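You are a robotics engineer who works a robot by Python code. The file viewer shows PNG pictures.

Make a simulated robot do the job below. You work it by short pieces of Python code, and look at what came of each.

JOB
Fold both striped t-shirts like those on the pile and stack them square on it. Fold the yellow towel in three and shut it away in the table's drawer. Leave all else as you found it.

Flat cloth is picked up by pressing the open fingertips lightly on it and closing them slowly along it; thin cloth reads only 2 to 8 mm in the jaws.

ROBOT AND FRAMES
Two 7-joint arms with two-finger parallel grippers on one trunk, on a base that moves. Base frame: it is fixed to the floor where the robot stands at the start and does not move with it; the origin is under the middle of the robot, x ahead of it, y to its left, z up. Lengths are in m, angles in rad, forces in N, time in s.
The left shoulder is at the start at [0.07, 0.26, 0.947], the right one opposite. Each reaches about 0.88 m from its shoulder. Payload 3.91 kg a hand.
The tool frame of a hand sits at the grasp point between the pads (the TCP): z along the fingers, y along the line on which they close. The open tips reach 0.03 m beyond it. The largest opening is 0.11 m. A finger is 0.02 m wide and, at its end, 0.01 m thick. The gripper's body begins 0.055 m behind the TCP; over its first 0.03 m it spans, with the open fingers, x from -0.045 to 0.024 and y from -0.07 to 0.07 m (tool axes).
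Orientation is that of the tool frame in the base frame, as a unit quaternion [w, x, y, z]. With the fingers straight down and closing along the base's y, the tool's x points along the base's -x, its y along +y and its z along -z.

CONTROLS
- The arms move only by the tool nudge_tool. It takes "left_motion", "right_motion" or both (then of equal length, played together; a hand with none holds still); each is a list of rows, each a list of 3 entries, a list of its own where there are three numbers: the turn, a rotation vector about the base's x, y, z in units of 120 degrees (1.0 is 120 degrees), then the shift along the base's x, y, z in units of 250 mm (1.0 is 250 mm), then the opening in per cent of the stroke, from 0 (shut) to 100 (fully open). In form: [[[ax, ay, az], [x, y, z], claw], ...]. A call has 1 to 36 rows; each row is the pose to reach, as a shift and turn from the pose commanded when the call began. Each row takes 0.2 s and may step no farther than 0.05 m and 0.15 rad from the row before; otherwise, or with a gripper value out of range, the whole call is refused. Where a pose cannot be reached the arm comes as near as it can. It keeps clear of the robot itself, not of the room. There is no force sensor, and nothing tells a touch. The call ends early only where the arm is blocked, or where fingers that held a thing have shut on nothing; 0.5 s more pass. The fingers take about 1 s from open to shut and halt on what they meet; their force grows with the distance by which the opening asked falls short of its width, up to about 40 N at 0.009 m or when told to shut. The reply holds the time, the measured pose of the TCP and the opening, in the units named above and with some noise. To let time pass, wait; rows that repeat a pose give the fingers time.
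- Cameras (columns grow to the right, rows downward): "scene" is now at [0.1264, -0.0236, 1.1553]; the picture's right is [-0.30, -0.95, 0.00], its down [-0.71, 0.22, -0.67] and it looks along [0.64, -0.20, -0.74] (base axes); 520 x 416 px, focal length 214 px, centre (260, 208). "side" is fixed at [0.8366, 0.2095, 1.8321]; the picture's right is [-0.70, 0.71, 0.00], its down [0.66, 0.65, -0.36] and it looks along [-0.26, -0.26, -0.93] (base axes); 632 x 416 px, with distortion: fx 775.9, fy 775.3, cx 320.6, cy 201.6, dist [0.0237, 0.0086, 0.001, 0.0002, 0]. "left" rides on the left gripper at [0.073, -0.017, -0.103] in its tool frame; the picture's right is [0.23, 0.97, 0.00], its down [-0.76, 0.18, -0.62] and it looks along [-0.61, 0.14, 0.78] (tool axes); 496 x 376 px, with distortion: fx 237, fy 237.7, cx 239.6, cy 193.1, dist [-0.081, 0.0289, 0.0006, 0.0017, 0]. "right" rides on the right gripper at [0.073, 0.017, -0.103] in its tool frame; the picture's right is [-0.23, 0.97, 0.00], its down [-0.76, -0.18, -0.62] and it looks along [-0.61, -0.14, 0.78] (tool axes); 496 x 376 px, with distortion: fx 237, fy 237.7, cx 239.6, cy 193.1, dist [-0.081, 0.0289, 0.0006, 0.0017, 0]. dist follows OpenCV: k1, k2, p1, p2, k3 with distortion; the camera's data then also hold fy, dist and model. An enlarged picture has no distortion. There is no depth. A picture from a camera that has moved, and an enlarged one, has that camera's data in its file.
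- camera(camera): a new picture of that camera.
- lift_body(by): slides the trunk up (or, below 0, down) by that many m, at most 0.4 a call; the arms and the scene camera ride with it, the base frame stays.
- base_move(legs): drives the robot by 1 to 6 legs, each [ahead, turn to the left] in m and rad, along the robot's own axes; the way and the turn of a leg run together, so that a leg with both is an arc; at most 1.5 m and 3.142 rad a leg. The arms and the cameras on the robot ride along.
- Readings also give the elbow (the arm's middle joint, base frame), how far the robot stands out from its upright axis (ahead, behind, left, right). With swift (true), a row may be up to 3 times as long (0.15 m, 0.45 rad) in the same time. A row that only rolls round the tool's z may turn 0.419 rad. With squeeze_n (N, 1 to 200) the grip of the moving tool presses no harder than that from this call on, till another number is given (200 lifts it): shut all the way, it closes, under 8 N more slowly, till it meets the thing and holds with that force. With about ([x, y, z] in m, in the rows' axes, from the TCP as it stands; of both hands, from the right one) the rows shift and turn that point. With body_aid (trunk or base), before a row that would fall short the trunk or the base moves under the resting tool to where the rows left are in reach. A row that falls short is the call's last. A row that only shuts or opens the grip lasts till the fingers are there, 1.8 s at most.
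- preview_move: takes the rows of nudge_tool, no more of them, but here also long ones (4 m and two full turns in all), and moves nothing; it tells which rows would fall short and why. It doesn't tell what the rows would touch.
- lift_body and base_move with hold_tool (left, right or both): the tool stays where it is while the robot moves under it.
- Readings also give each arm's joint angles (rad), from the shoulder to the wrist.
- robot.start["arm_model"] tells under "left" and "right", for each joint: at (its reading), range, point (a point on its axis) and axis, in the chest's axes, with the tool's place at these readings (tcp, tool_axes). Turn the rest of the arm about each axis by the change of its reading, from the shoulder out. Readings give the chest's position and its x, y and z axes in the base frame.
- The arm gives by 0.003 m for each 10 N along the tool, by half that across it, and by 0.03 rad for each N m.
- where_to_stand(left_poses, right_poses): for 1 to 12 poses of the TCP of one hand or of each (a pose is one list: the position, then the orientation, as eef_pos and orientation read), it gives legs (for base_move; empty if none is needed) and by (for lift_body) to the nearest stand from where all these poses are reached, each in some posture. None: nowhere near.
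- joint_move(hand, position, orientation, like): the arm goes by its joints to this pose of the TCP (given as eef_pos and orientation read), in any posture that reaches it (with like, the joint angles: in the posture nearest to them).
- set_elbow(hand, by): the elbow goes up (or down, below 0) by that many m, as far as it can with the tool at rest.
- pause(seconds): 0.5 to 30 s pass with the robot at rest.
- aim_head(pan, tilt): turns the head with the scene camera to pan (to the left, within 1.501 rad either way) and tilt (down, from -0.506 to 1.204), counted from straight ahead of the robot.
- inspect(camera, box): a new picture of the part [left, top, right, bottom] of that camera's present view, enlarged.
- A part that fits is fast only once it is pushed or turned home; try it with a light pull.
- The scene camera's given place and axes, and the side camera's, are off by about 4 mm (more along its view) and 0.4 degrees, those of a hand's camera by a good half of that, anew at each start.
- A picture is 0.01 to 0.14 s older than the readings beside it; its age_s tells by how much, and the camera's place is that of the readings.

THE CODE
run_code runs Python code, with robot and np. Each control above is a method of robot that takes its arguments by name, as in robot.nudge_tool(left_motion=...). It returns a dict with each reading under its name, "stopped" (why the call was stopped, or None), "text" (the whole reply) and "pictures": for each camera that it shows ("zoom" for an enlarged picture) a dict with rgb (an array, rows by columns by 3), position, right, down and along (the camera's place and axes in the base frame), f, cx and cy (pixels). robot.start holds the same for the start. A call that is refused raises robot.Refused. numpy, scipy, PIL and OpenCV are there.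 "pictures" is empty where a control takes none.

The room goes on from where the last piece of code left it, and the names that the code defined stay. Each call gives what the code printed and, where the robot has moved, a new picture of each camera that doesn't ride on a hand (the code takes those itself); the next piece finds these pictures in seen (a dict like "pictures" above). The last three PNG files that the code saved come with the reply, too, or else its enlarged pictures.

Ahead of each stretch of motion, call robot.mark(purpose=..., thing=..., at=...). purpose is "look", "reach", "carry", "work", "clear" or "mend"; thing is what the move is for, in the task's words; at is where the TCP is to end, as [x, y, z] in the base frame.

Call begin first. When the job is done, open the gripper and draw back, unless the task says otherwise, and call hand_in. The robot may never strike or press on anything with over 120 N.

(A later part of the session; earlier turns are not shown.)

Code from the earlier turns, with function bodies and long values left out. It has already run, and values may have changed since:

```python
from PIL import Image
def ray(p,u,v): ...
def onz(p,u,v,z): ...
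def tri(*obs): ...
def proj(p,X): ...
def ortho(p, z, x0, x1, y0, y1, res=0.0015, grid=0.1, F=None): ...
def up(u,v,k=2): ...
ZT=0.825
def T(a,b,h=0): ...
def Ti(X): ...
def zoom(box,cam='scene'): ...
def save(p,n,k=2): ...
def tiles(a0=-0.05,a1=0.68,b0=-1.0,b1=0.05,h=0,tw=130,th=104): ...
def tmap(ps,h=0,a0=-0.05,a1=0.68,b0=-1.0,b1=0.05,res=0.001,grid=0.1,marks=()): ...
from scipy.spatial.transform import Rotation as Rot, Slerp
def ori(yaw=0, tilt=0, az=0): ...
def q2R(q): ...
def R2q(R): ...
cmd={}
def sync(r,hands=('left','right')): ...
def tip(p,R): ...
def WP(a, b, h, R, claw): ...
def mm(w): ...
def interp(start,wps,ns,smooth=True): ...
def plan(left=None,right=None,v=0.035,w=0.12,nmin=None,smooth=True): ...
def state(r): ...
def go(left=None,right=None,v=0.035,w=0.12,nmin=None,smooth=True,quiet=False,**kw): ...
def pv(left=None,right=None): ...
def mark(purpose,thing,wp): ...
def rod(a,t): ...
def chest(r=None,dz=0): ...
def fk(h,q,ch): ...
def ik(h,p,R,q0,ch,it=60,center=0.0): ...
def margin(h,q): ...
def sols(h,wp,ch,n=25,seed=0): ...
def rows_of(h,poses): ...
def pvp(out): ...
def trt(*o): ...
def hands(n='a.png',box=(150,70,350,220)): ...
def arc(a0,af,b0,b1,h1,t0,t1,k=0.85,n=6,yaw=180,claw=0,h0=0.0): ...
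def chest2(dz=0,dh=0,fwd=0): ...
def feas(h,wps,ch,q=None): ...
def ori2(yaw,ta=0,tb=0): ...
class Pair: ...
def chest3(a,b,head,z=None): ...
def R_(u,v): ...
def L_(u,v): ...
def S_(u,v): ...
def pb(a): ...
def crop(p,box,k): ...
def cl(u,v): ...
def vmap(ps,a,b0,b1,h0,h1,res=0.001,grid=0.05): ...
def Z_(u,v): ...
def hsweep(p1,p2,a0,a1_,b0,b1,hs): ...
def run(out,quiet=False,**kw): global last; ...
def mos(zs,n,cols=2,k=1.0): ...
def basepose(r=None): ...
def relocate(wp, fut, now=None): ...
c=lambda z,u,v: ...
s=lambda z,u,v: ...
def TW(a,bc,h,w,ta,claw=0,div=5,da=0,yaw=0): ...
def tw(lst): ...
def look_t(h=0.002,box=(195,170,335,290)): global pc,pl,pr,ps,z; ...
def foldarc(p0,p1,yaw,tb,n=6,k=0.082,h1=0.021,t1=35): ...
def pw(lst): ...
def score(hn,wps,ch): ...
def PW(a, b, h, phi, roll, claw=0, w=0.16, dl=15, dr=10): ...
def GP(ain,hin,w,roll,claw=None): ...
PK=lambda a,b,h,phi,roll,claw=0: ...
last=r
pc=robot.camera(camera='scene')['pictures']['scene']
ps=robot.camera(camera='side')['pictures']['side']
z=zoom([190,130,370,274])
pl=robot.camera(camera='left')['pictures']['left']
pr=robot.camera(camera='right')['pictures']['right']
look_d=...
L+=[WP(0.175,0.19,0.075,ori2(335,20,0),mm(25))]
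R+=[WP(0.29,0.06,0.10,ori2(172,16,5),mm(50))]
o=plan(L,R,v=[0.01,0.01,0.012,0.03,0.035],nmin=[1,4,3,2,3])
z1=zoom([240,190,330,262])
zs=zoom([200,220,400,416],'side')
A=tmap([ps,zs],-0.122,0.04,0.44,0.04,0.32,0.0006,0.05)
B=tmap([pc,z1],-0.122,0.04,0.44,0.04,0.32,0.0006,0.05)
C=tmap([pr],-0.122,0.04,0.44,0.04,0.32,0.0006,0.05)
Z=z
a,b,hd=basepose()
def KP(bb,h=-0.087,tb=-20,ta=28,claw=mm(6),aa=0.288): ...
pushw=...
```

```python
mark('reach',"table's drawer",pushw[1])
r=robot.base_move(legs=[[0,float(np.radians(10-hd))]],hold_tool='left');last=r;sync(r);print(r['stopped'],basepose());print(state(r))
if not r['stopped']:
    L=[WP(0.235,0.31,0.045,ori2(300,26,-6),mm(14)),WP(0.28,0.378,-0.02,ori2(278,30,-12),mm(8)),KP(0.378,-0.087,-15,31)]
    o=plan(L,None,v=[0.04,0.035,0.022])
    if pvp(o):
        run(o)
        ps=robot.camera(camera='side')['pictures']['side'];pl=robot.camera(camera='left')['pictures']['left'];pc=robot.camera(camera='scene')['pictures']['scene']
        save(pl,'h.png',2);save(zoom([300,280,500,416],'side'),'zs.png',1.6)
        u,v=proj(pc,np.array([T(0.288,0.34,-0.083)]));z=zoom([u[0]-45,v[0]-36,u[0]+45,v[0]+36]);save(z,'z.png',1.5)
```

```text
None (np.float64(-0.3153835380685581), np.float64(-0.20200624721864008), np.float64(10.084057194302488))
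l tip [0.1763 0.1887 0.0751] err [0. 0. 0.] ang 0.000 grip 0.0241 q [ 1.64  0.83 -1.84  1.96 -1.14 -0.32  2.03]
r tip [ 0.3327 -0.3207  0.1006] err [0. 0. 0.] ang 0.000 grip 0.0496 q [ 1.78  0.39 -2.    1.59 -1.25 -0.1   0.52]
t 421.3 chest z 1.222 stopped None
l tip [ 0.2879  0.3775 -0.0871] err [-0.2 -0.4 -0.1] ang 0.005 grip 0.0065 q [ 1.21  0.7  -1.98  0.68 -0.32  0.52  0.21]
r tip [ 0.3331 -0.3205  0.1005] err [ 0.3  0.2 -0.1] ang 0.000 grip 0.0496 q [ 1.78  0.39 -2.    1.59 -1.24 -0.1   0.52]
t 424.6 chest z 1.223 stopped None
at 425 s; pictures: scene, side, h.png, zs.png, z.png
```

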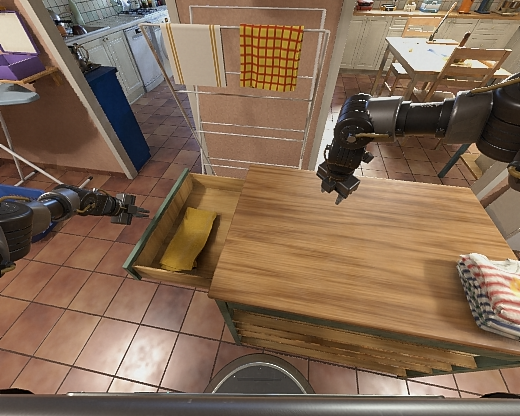

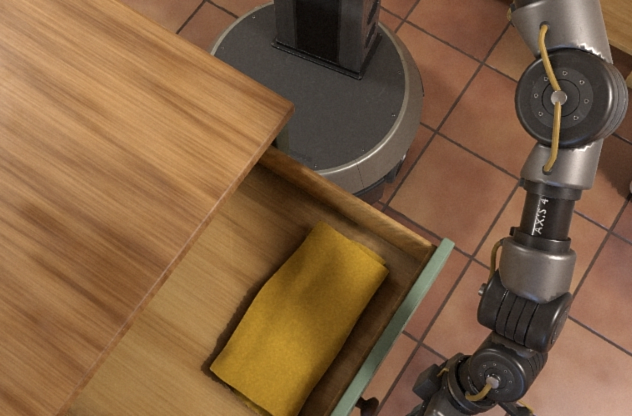

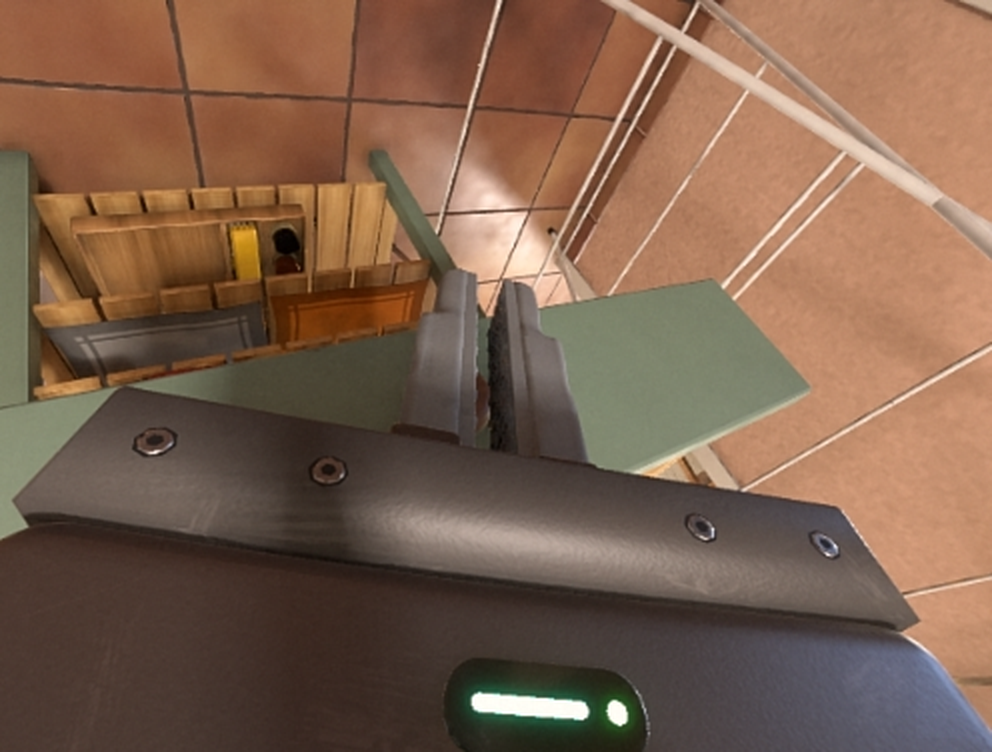

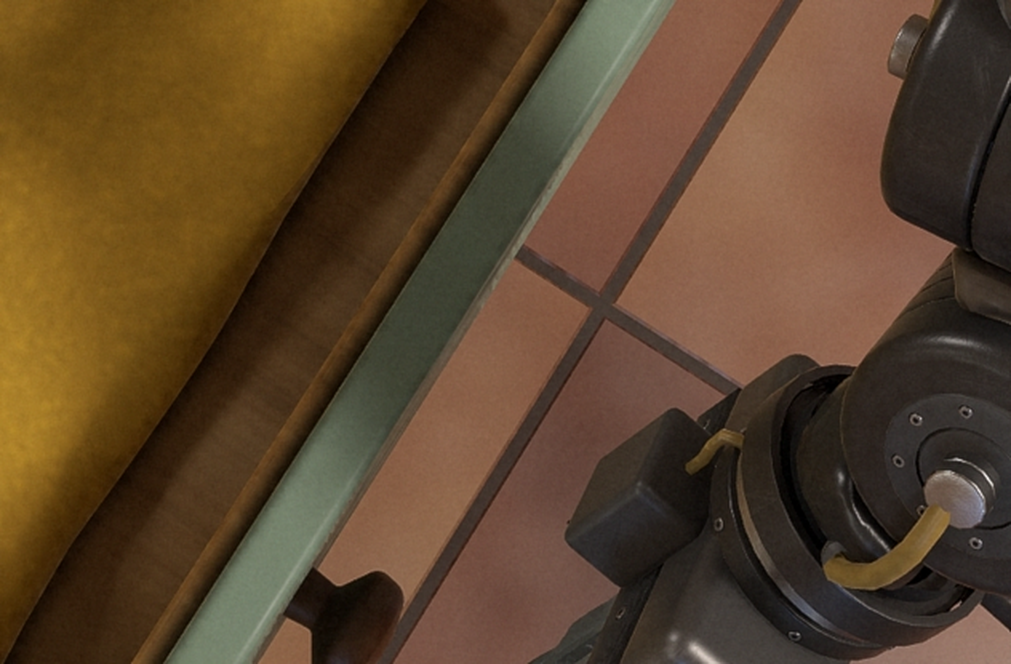

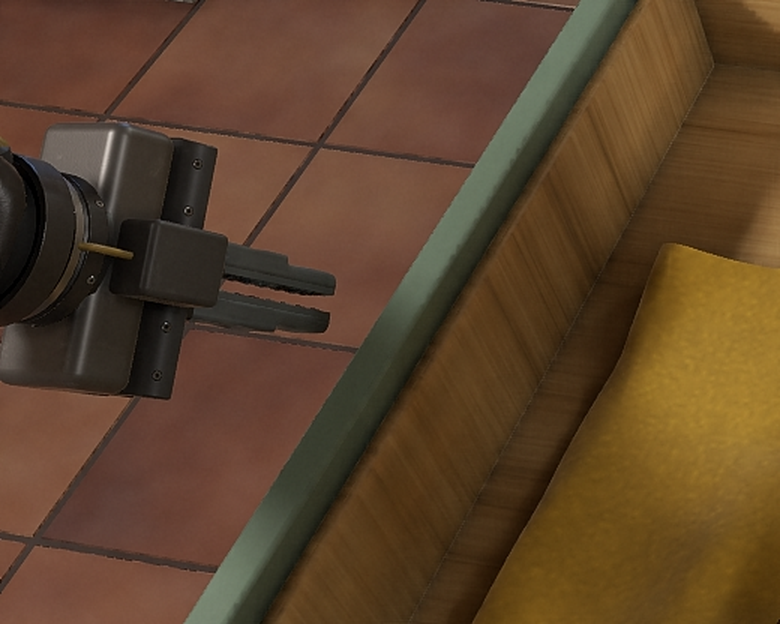

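```python
print(np.array(proj(pl,np.array([T(0.288,0.341,-0.083),T(0.288,0.33,-0.083),T(0.55,0.308,-0.035),T(0.55,0.308,-0.132)]))).T*2)
L=[KP(0.345,-0.087,-16,31),KP(0.29,-0.087,-22,29),KP(0.12,-0.087,-33,22),KP(0.055,-0.087,-35,20)]
o=plan(L,None,v=[0.012,0.018,0.024,0.016]);print(len(o['left']))
if pvp(o):
    mark('work',"table's drawer",KP(0.03,-0.087,-35,20));run(o)
    def look_k():
        global pc,ps,pl,z,zs
        ps=robot.camera(camera='side')['pictures']['side'];pl=robot.camera(camera='left')['pictures']['left'];pc=robot.camera(camera='scene')['pictures']['scene']
        save(pl,'h.png',2);zs=zoom([220,85,340,185],'side');save(zs,'zs.png',1.6)
        u,v=proj(pc,np.array([T(0.04,0.0,-0.083)]));z=zoom([u[0]-45,v[0]-36,u[0]+45,v[0]+36]);save(z,'z.png',1.5)
    look_k()
```

```text
[[453.0916 383.3616]
 [446.2194 399.4042]
 [813.207  384.1351]
 [720.7784 281.8207]]
18
l tip [ 0.288   0.0596 -0.0885] err [-0.2  4.2 -1.4] ang 0.015 grip 0.0068 q [ 1.21  0.52 -1.84  1.14 -0.44  0.26  0.53]
r tip [ 0.3331 -0.3196  0.1003] err [ 0.3  1.2 -0.3] ang 0.000 grip 0.0496 q [ 1.78  0.39 -2.    1.59 -1.25 -0.1   0.52]
t 428.7 chest z 1.222 stopped None
at 429 s; pictures: scene, side, h.png, zs.png, z.png
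```

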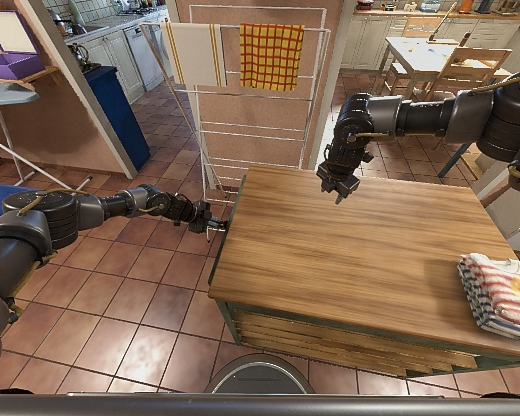

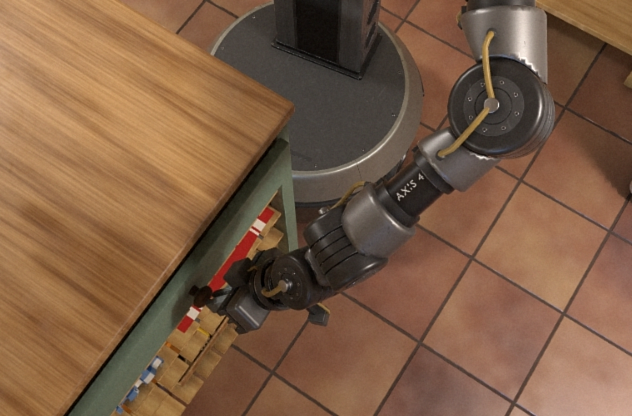

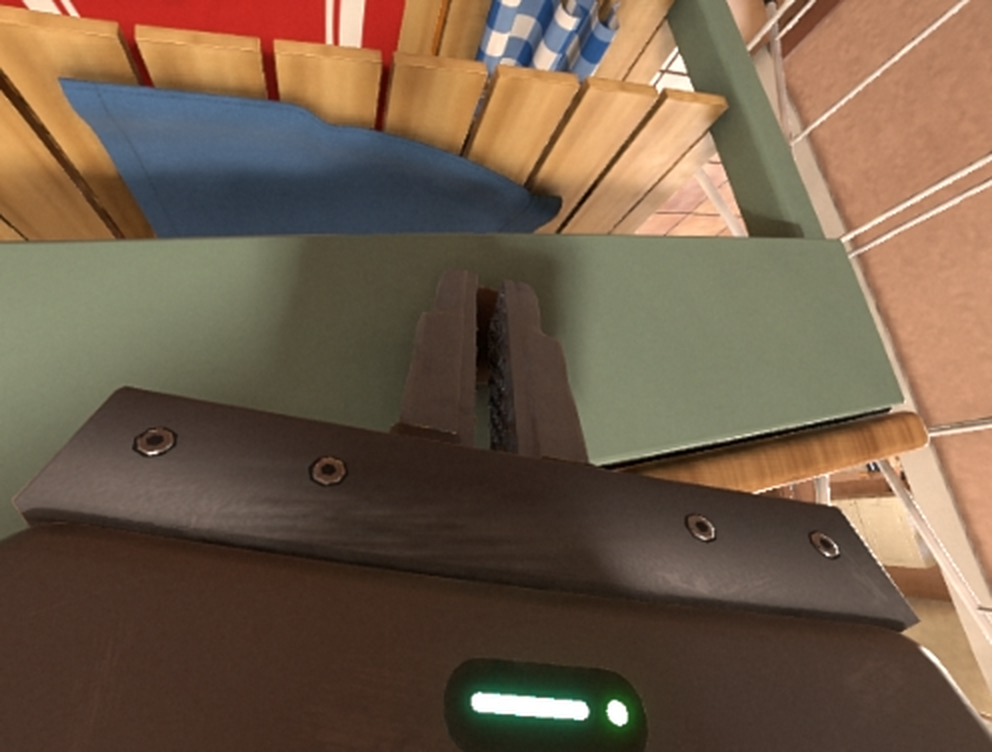

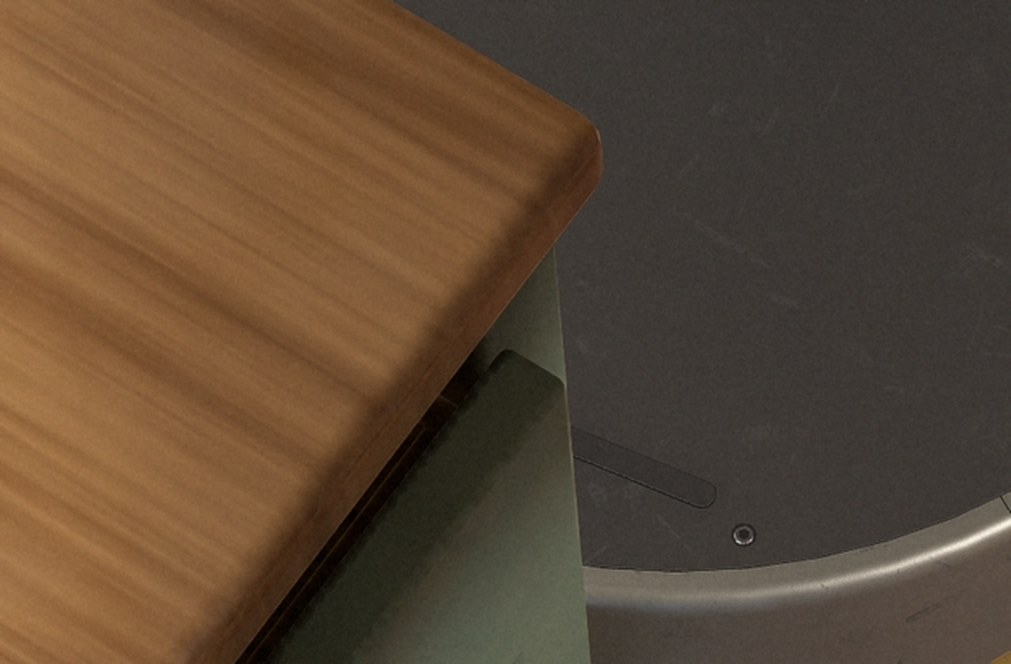

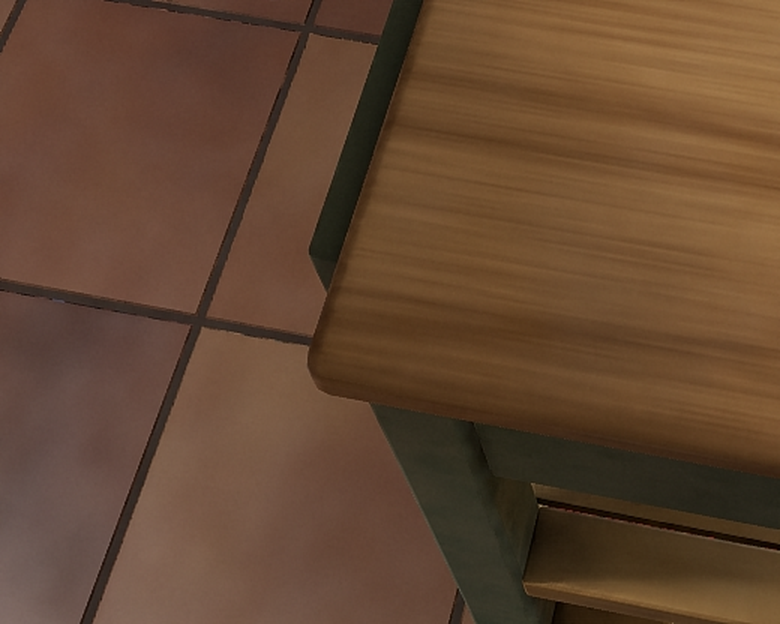

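```python
print('panel outer',Ti(onz(zs,563/1.6,385/1.6,ZT-0.035)),'inner',Ti(onz(zs,506/1.6,347/1.6,ZT-0.035)),Ti(onz(z,309/1.5,254/1.5,ZT-0.035)))
def vplane(p,pts):
    d=[Ti(onz(p,u,v,ZT-0.2))-Ti(p['position']) for u,v in pts];n=np.mean([np.array([x[1],-x[0]])/np.hypot(x[0],x[1]) for x in d],0);return n,n@Ti(p['position'])[:2]
n1,c1=vplane(zs,[(553/1.6,250/1.6),(563/1.6,370/1.6)]);n2,c2=vplane(z,[(372/1.5,406/1.5),(455/1.5,585/1.5)])
print('leg corner',np.linalg.solve(np.array([n1,n2]),[c1,c2]))
print(trt((pl,904/2,406/2),(pc,*[x[0] for x in proj(pc,np.array([T(0.55,0.022,-0.035)]))])))
for bb in (-0.01,-0.015,-0.02,-0.025):
    P=np.array([T(0.535,bb,-0.3),T(0.575,bb,-0.3),T(0.535,bb,-0.2),T(0.575,bb,-0.2)]);print(bb,np.round(np.array(proj(pl,P)).T*2))
```

```text
panel outer [ 0.0416  0.0241 -0.035 ] inner [ 0.041   0.0081 -0.035 ] [ 0.0398  0.0233 -0.035 ]
leg corner [-0.0081 -0.0163]
(array([ 0.5479,  0.0221, -0.032 ]), array([1.3, 1.3]))
-0.01 [[705.  74.]
 [743.  81.]
 [749. 186.]
 [788. 189.]]
-0.015 [[700.  79.]
 [738.  86.]
 [743. 191.]
 [782. 193.]]
-0.02 [[695.  85.]
 [733.  91.]
 [738. 195.]
 [776. 198.]]
-0.025 [[691.  90.]
 [729.  96.]
 [732. 199.]
 [771. 202.]]
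at 429 s; pictures: none, as the robot has not moved
```

```python
L=[KP(0.029,-0.087,-35,20)]
mark('work',"table's drawer",L[-1]);go(L,None,v=0.006);look_k()
```

```text
l tip [ 0.2883  0.0339 -0.0883] err [ 0.2  4.6 -1.2] ang 0.013 grip 0.0065 q [ 1.2   0.48 -1.83  1.17 -0.44  0.21  0.55]
r tip [ 0.3329 -0.3195  0.1004] err [ 0.1  1.2 -0.2] ang 0.000 grip 0.0496 q [ 1.78  0.39 -2.    1.59 -1.25 -0.1   0.52]
t 430.0 chest z 1.222 stopped None
at 430 s; pictures: scene, side, h.png, zs.png, z.png
```

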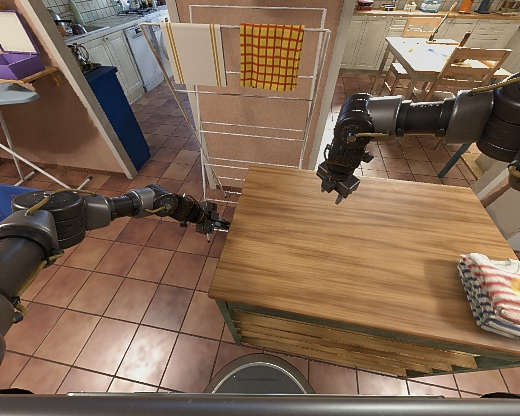

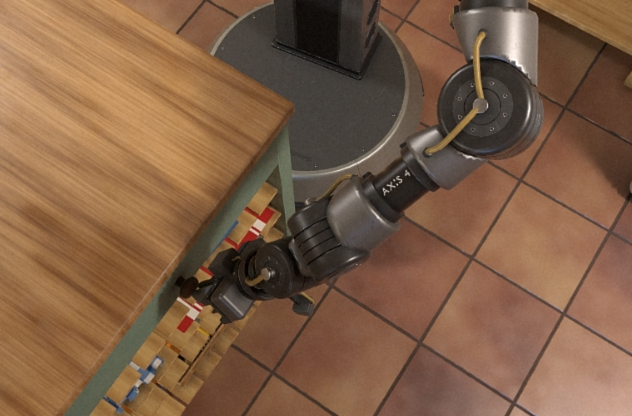

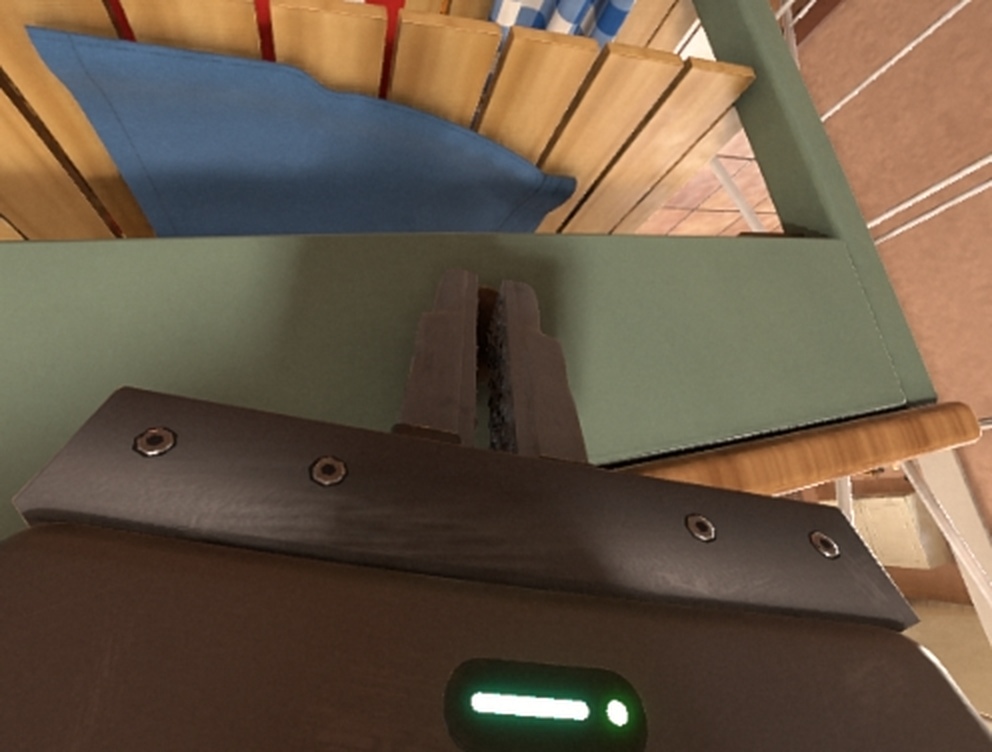

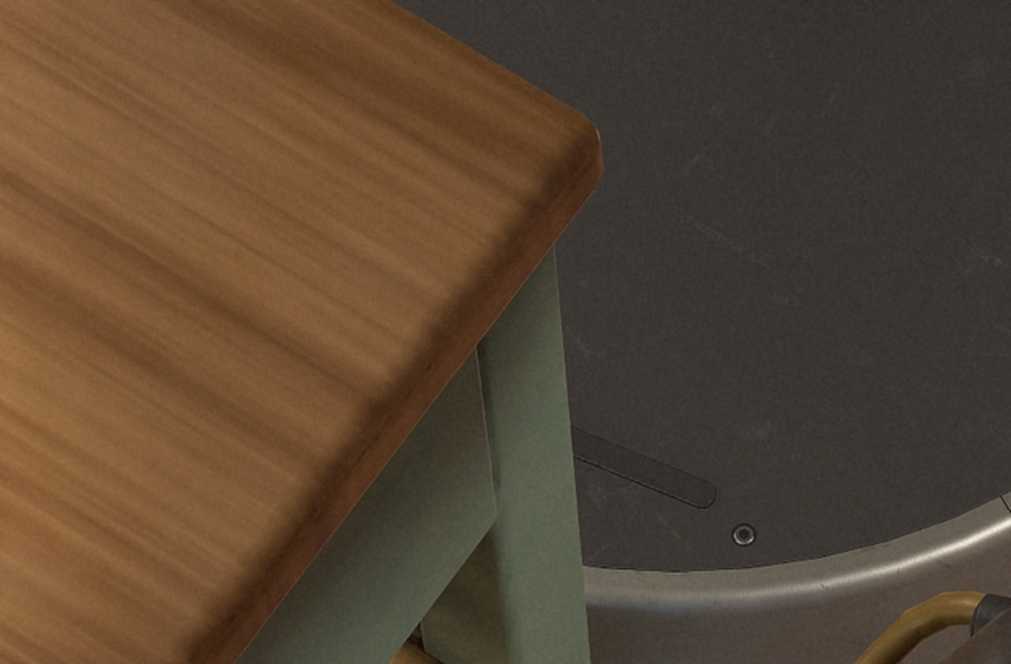

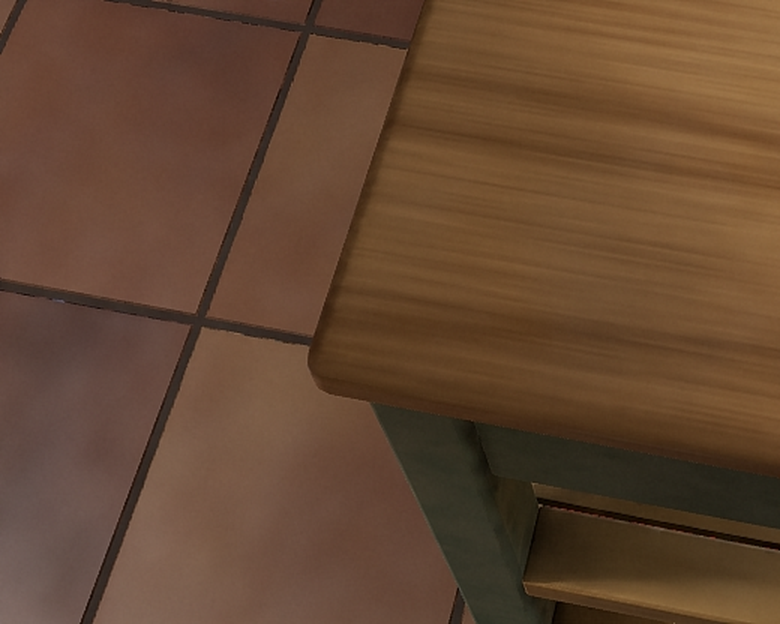

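```python
L=[KP(0.018,-0.087,-35,20)]
mark('work',"table's drawer",L[-1]);go(L,None,v=0.004);look_k()
```

```text
l tip [ 0.288   0.0327 -0.0882] err [-0.3 14.  -0.9] ang 0.030 grip 0.0068 q [ 1.2   0.48 -1.83  1.18 -0.45  0.18  0.56]
r tip [ 0.3329 -0.3188  0.1009] err [0.2 2.  0.3] ang 0.003 grip 0.0496 q [ 1.78  0.4  -2.    1.59 -1.25 -0.1   0.52]
t 431.0 chest z 1.222 stopped None
at 431 s; pictures: scene, side, h.png, zs.png, z.png
```

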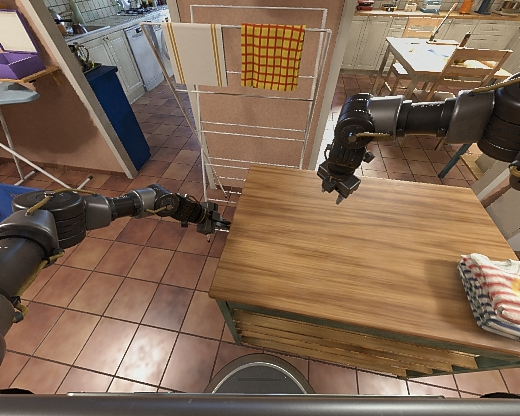

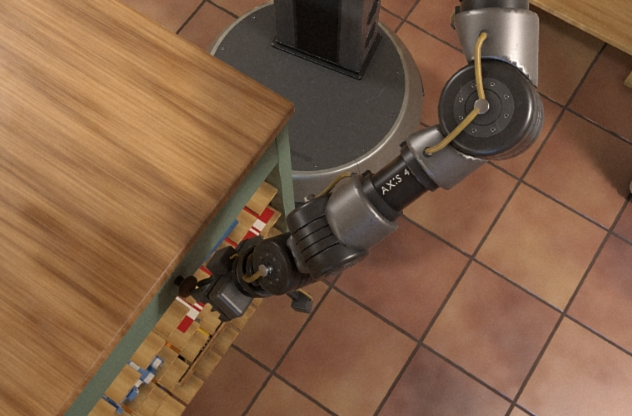

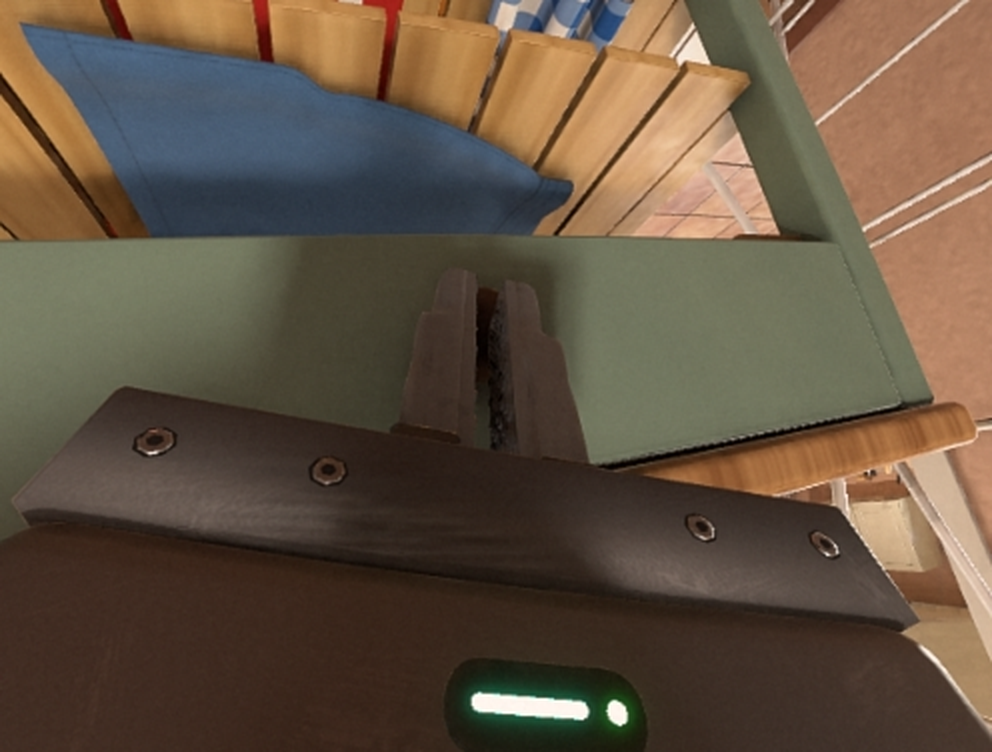

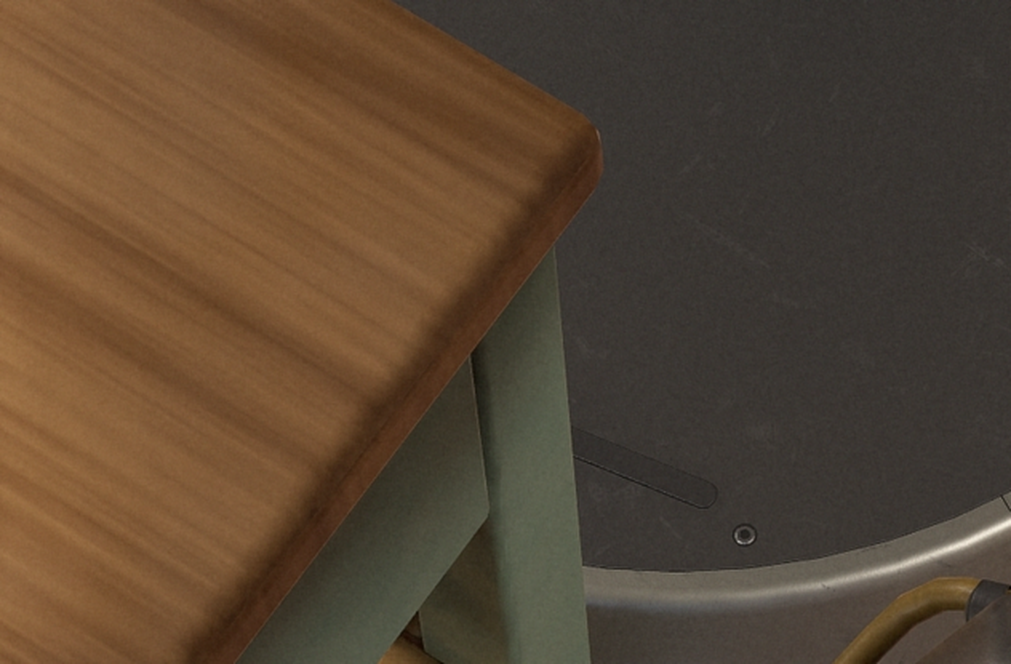

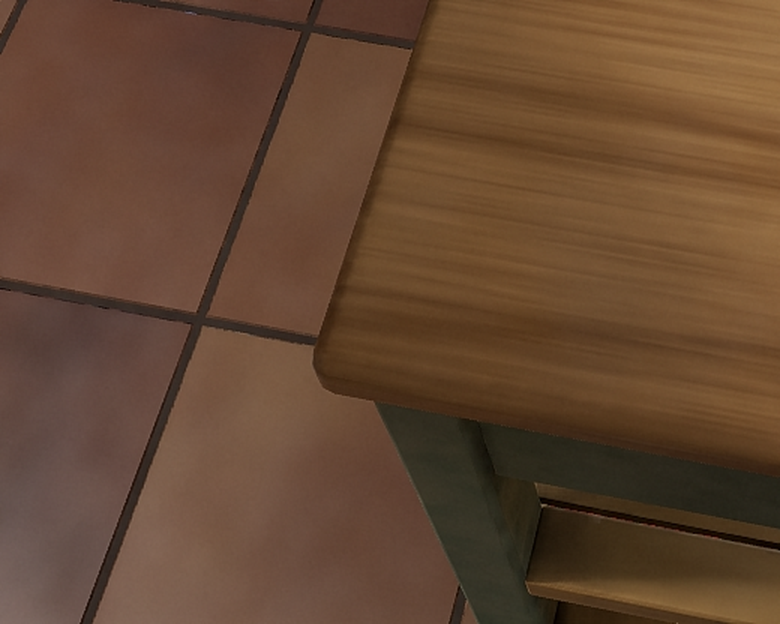

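```python
L=[KP(0.075,-0.08,-32,20,mm(15)),WP(0.21,0.17,0.03,ori2(255,15,-18),70),WP(0.12,0.20,0.14,ori2(235,10,-8),100)]
r0=Ti(tip(*cmd['right'][:2]));Rend=ori2(160,10,3);S=Slerp([0,1],Rot.concatenate([cmd['right'][1],Rend]))
R=[WP(*(r0+(np.array([0.15,-0.33,0.19])-r0)*f),S(f),cmd['right'][2]+(100-cmd['right'][2])*f) for f in (0.2,0.65,1)]
o=plan(L,R,v=[0.022,0.04,0.04])
if pvp(o):
    mark('clear',"table's drawer",L[-1]);run(o)
    ps=robot.camera(camera='side')['pictures']['side'];pl=robot.camera(camera='left')['pictures']['left'];pc=robot.camera(camera='scene')['pictures']['scene']
    zs=zoom([220,85,340,185],'side');zs2=zoom([40,100,330,416],'side');mos([zs,zs2],'zs.png',2,1.2)
    z=zoom([420,235,520,345]);save(z,'z.png',2);save(pl,'h.png',2)
```

```text
l tip [0.1203 0.2    0.1396] err [ 0.3  0.  -0.5] ang 0.002 grip 0.1102 q [ 1.96  0.93 -2.04  2.03 -1.12  0.09  0.31]
r tip [ 0.1494 -0.3309  0.19  ] err [-0.5 -0.8 -0. ] ang 0.007 grip 0.1102 q [ 2.08  0.56 -1.93  2.35 -1.23  0.08  0.7 ]
t 434.6 chest z 1.222 stopped None
415 632
at 435 s; pictures: scene, side, zs.png, z.png, h.png
```

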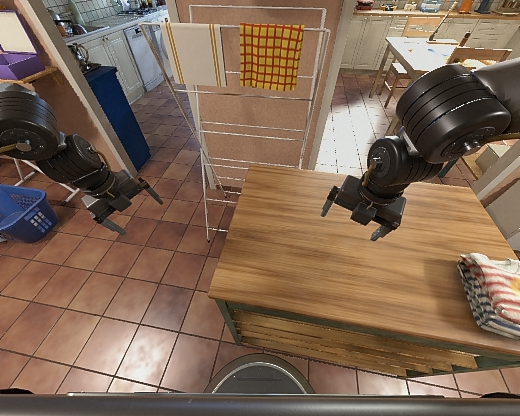

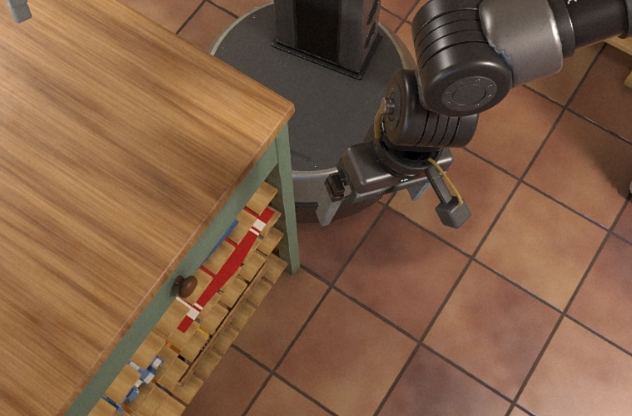

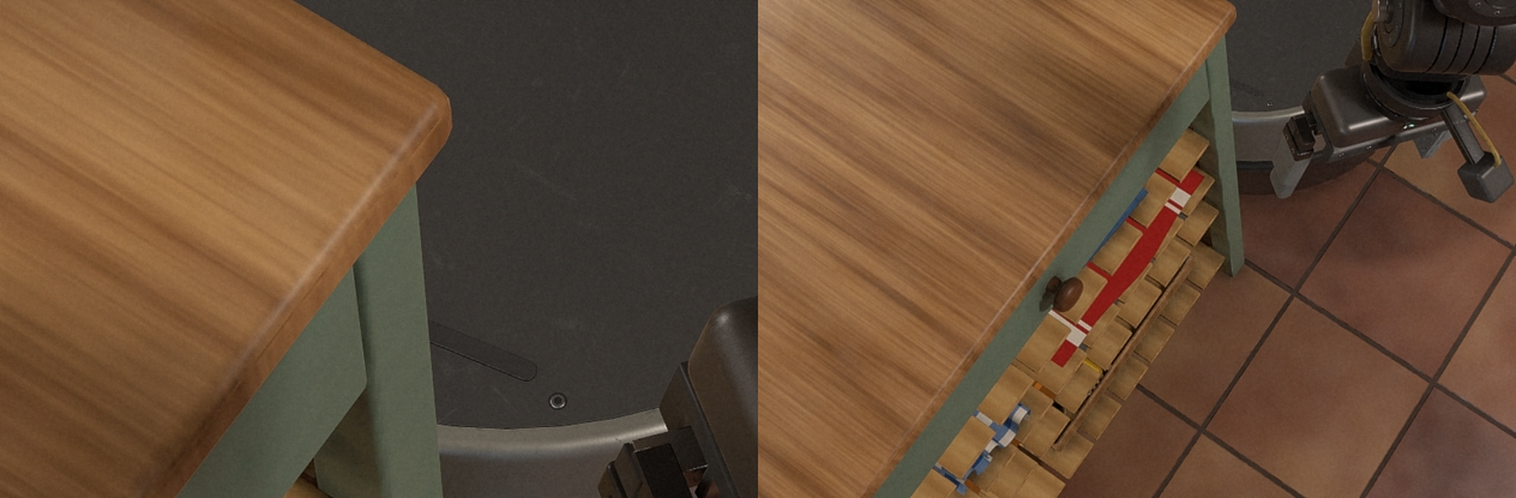

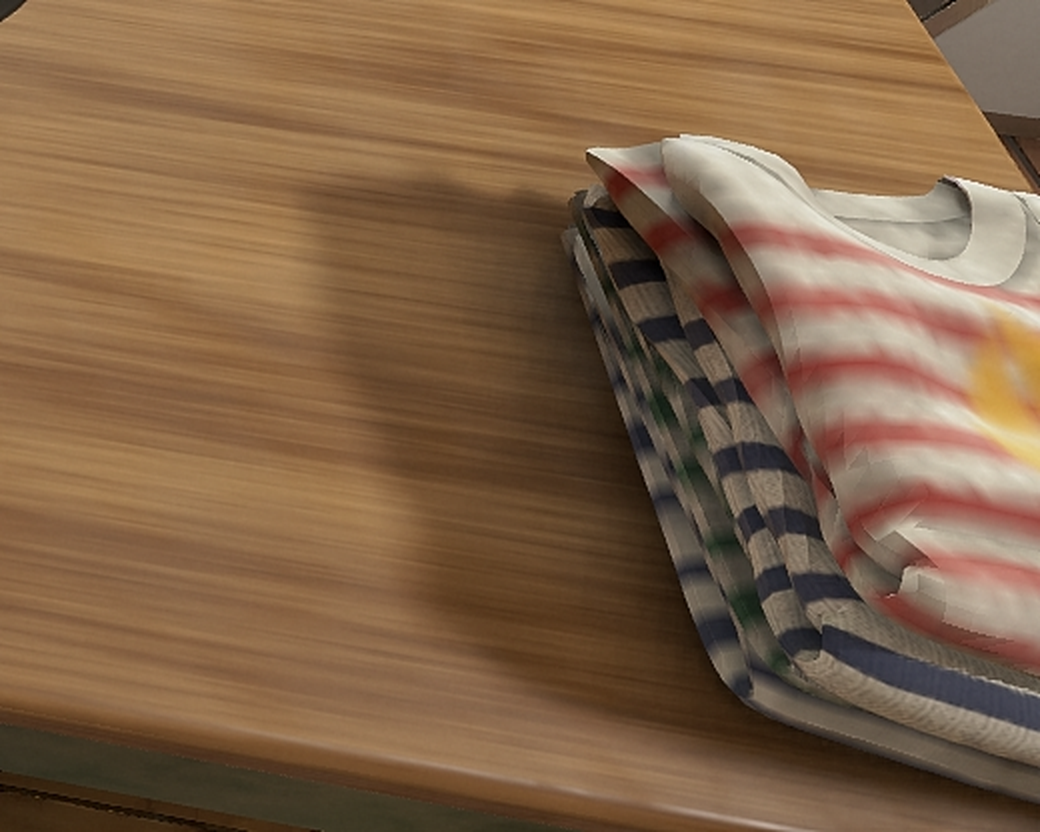

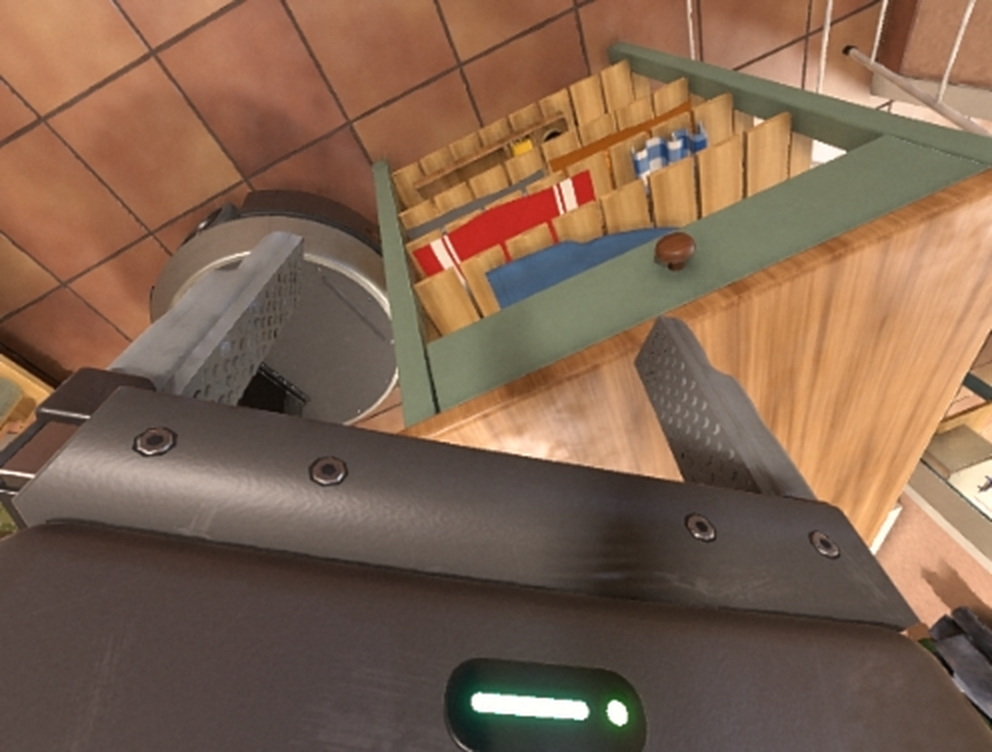

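```python
A=tmap([pc,z],0.065,-0.03,0.30,-0.88,-0.60,0.0005,0.05);B=tmap([pc,z],0.0,-0.03,0.30,-0.88,-0.60,0.0005,0.05)
Image.fromarray(np.hstack([np.array(A),np.array(B)])).save('m.png')
```

```text
at 435 s; pictures: m.png
```

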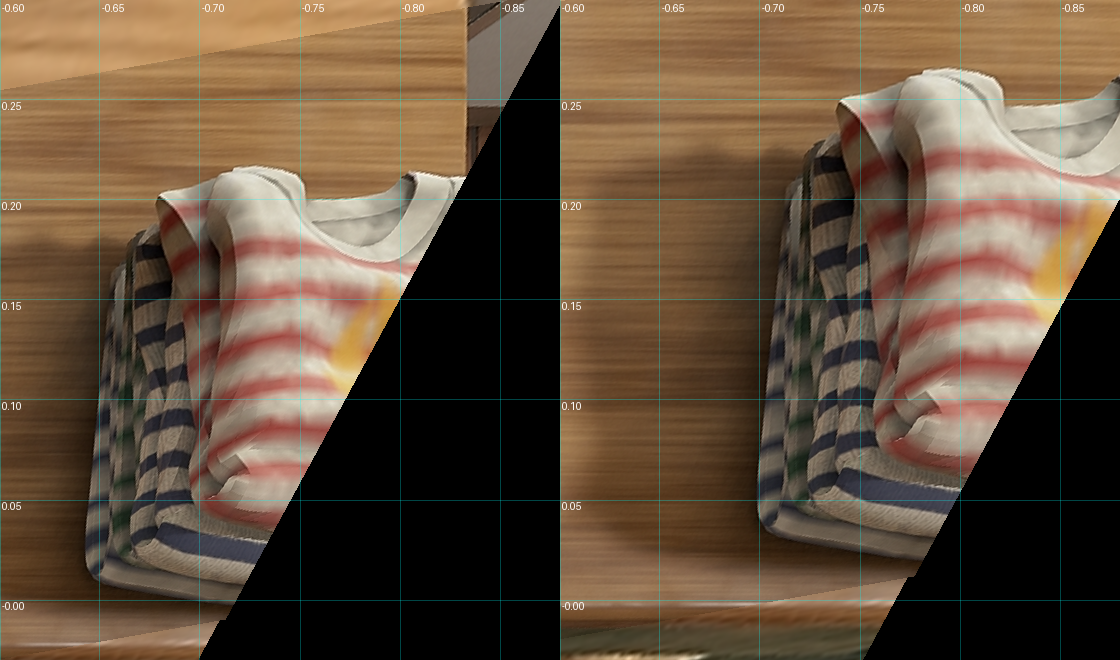

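Request:
hand_in()

```text
Handed in.
```

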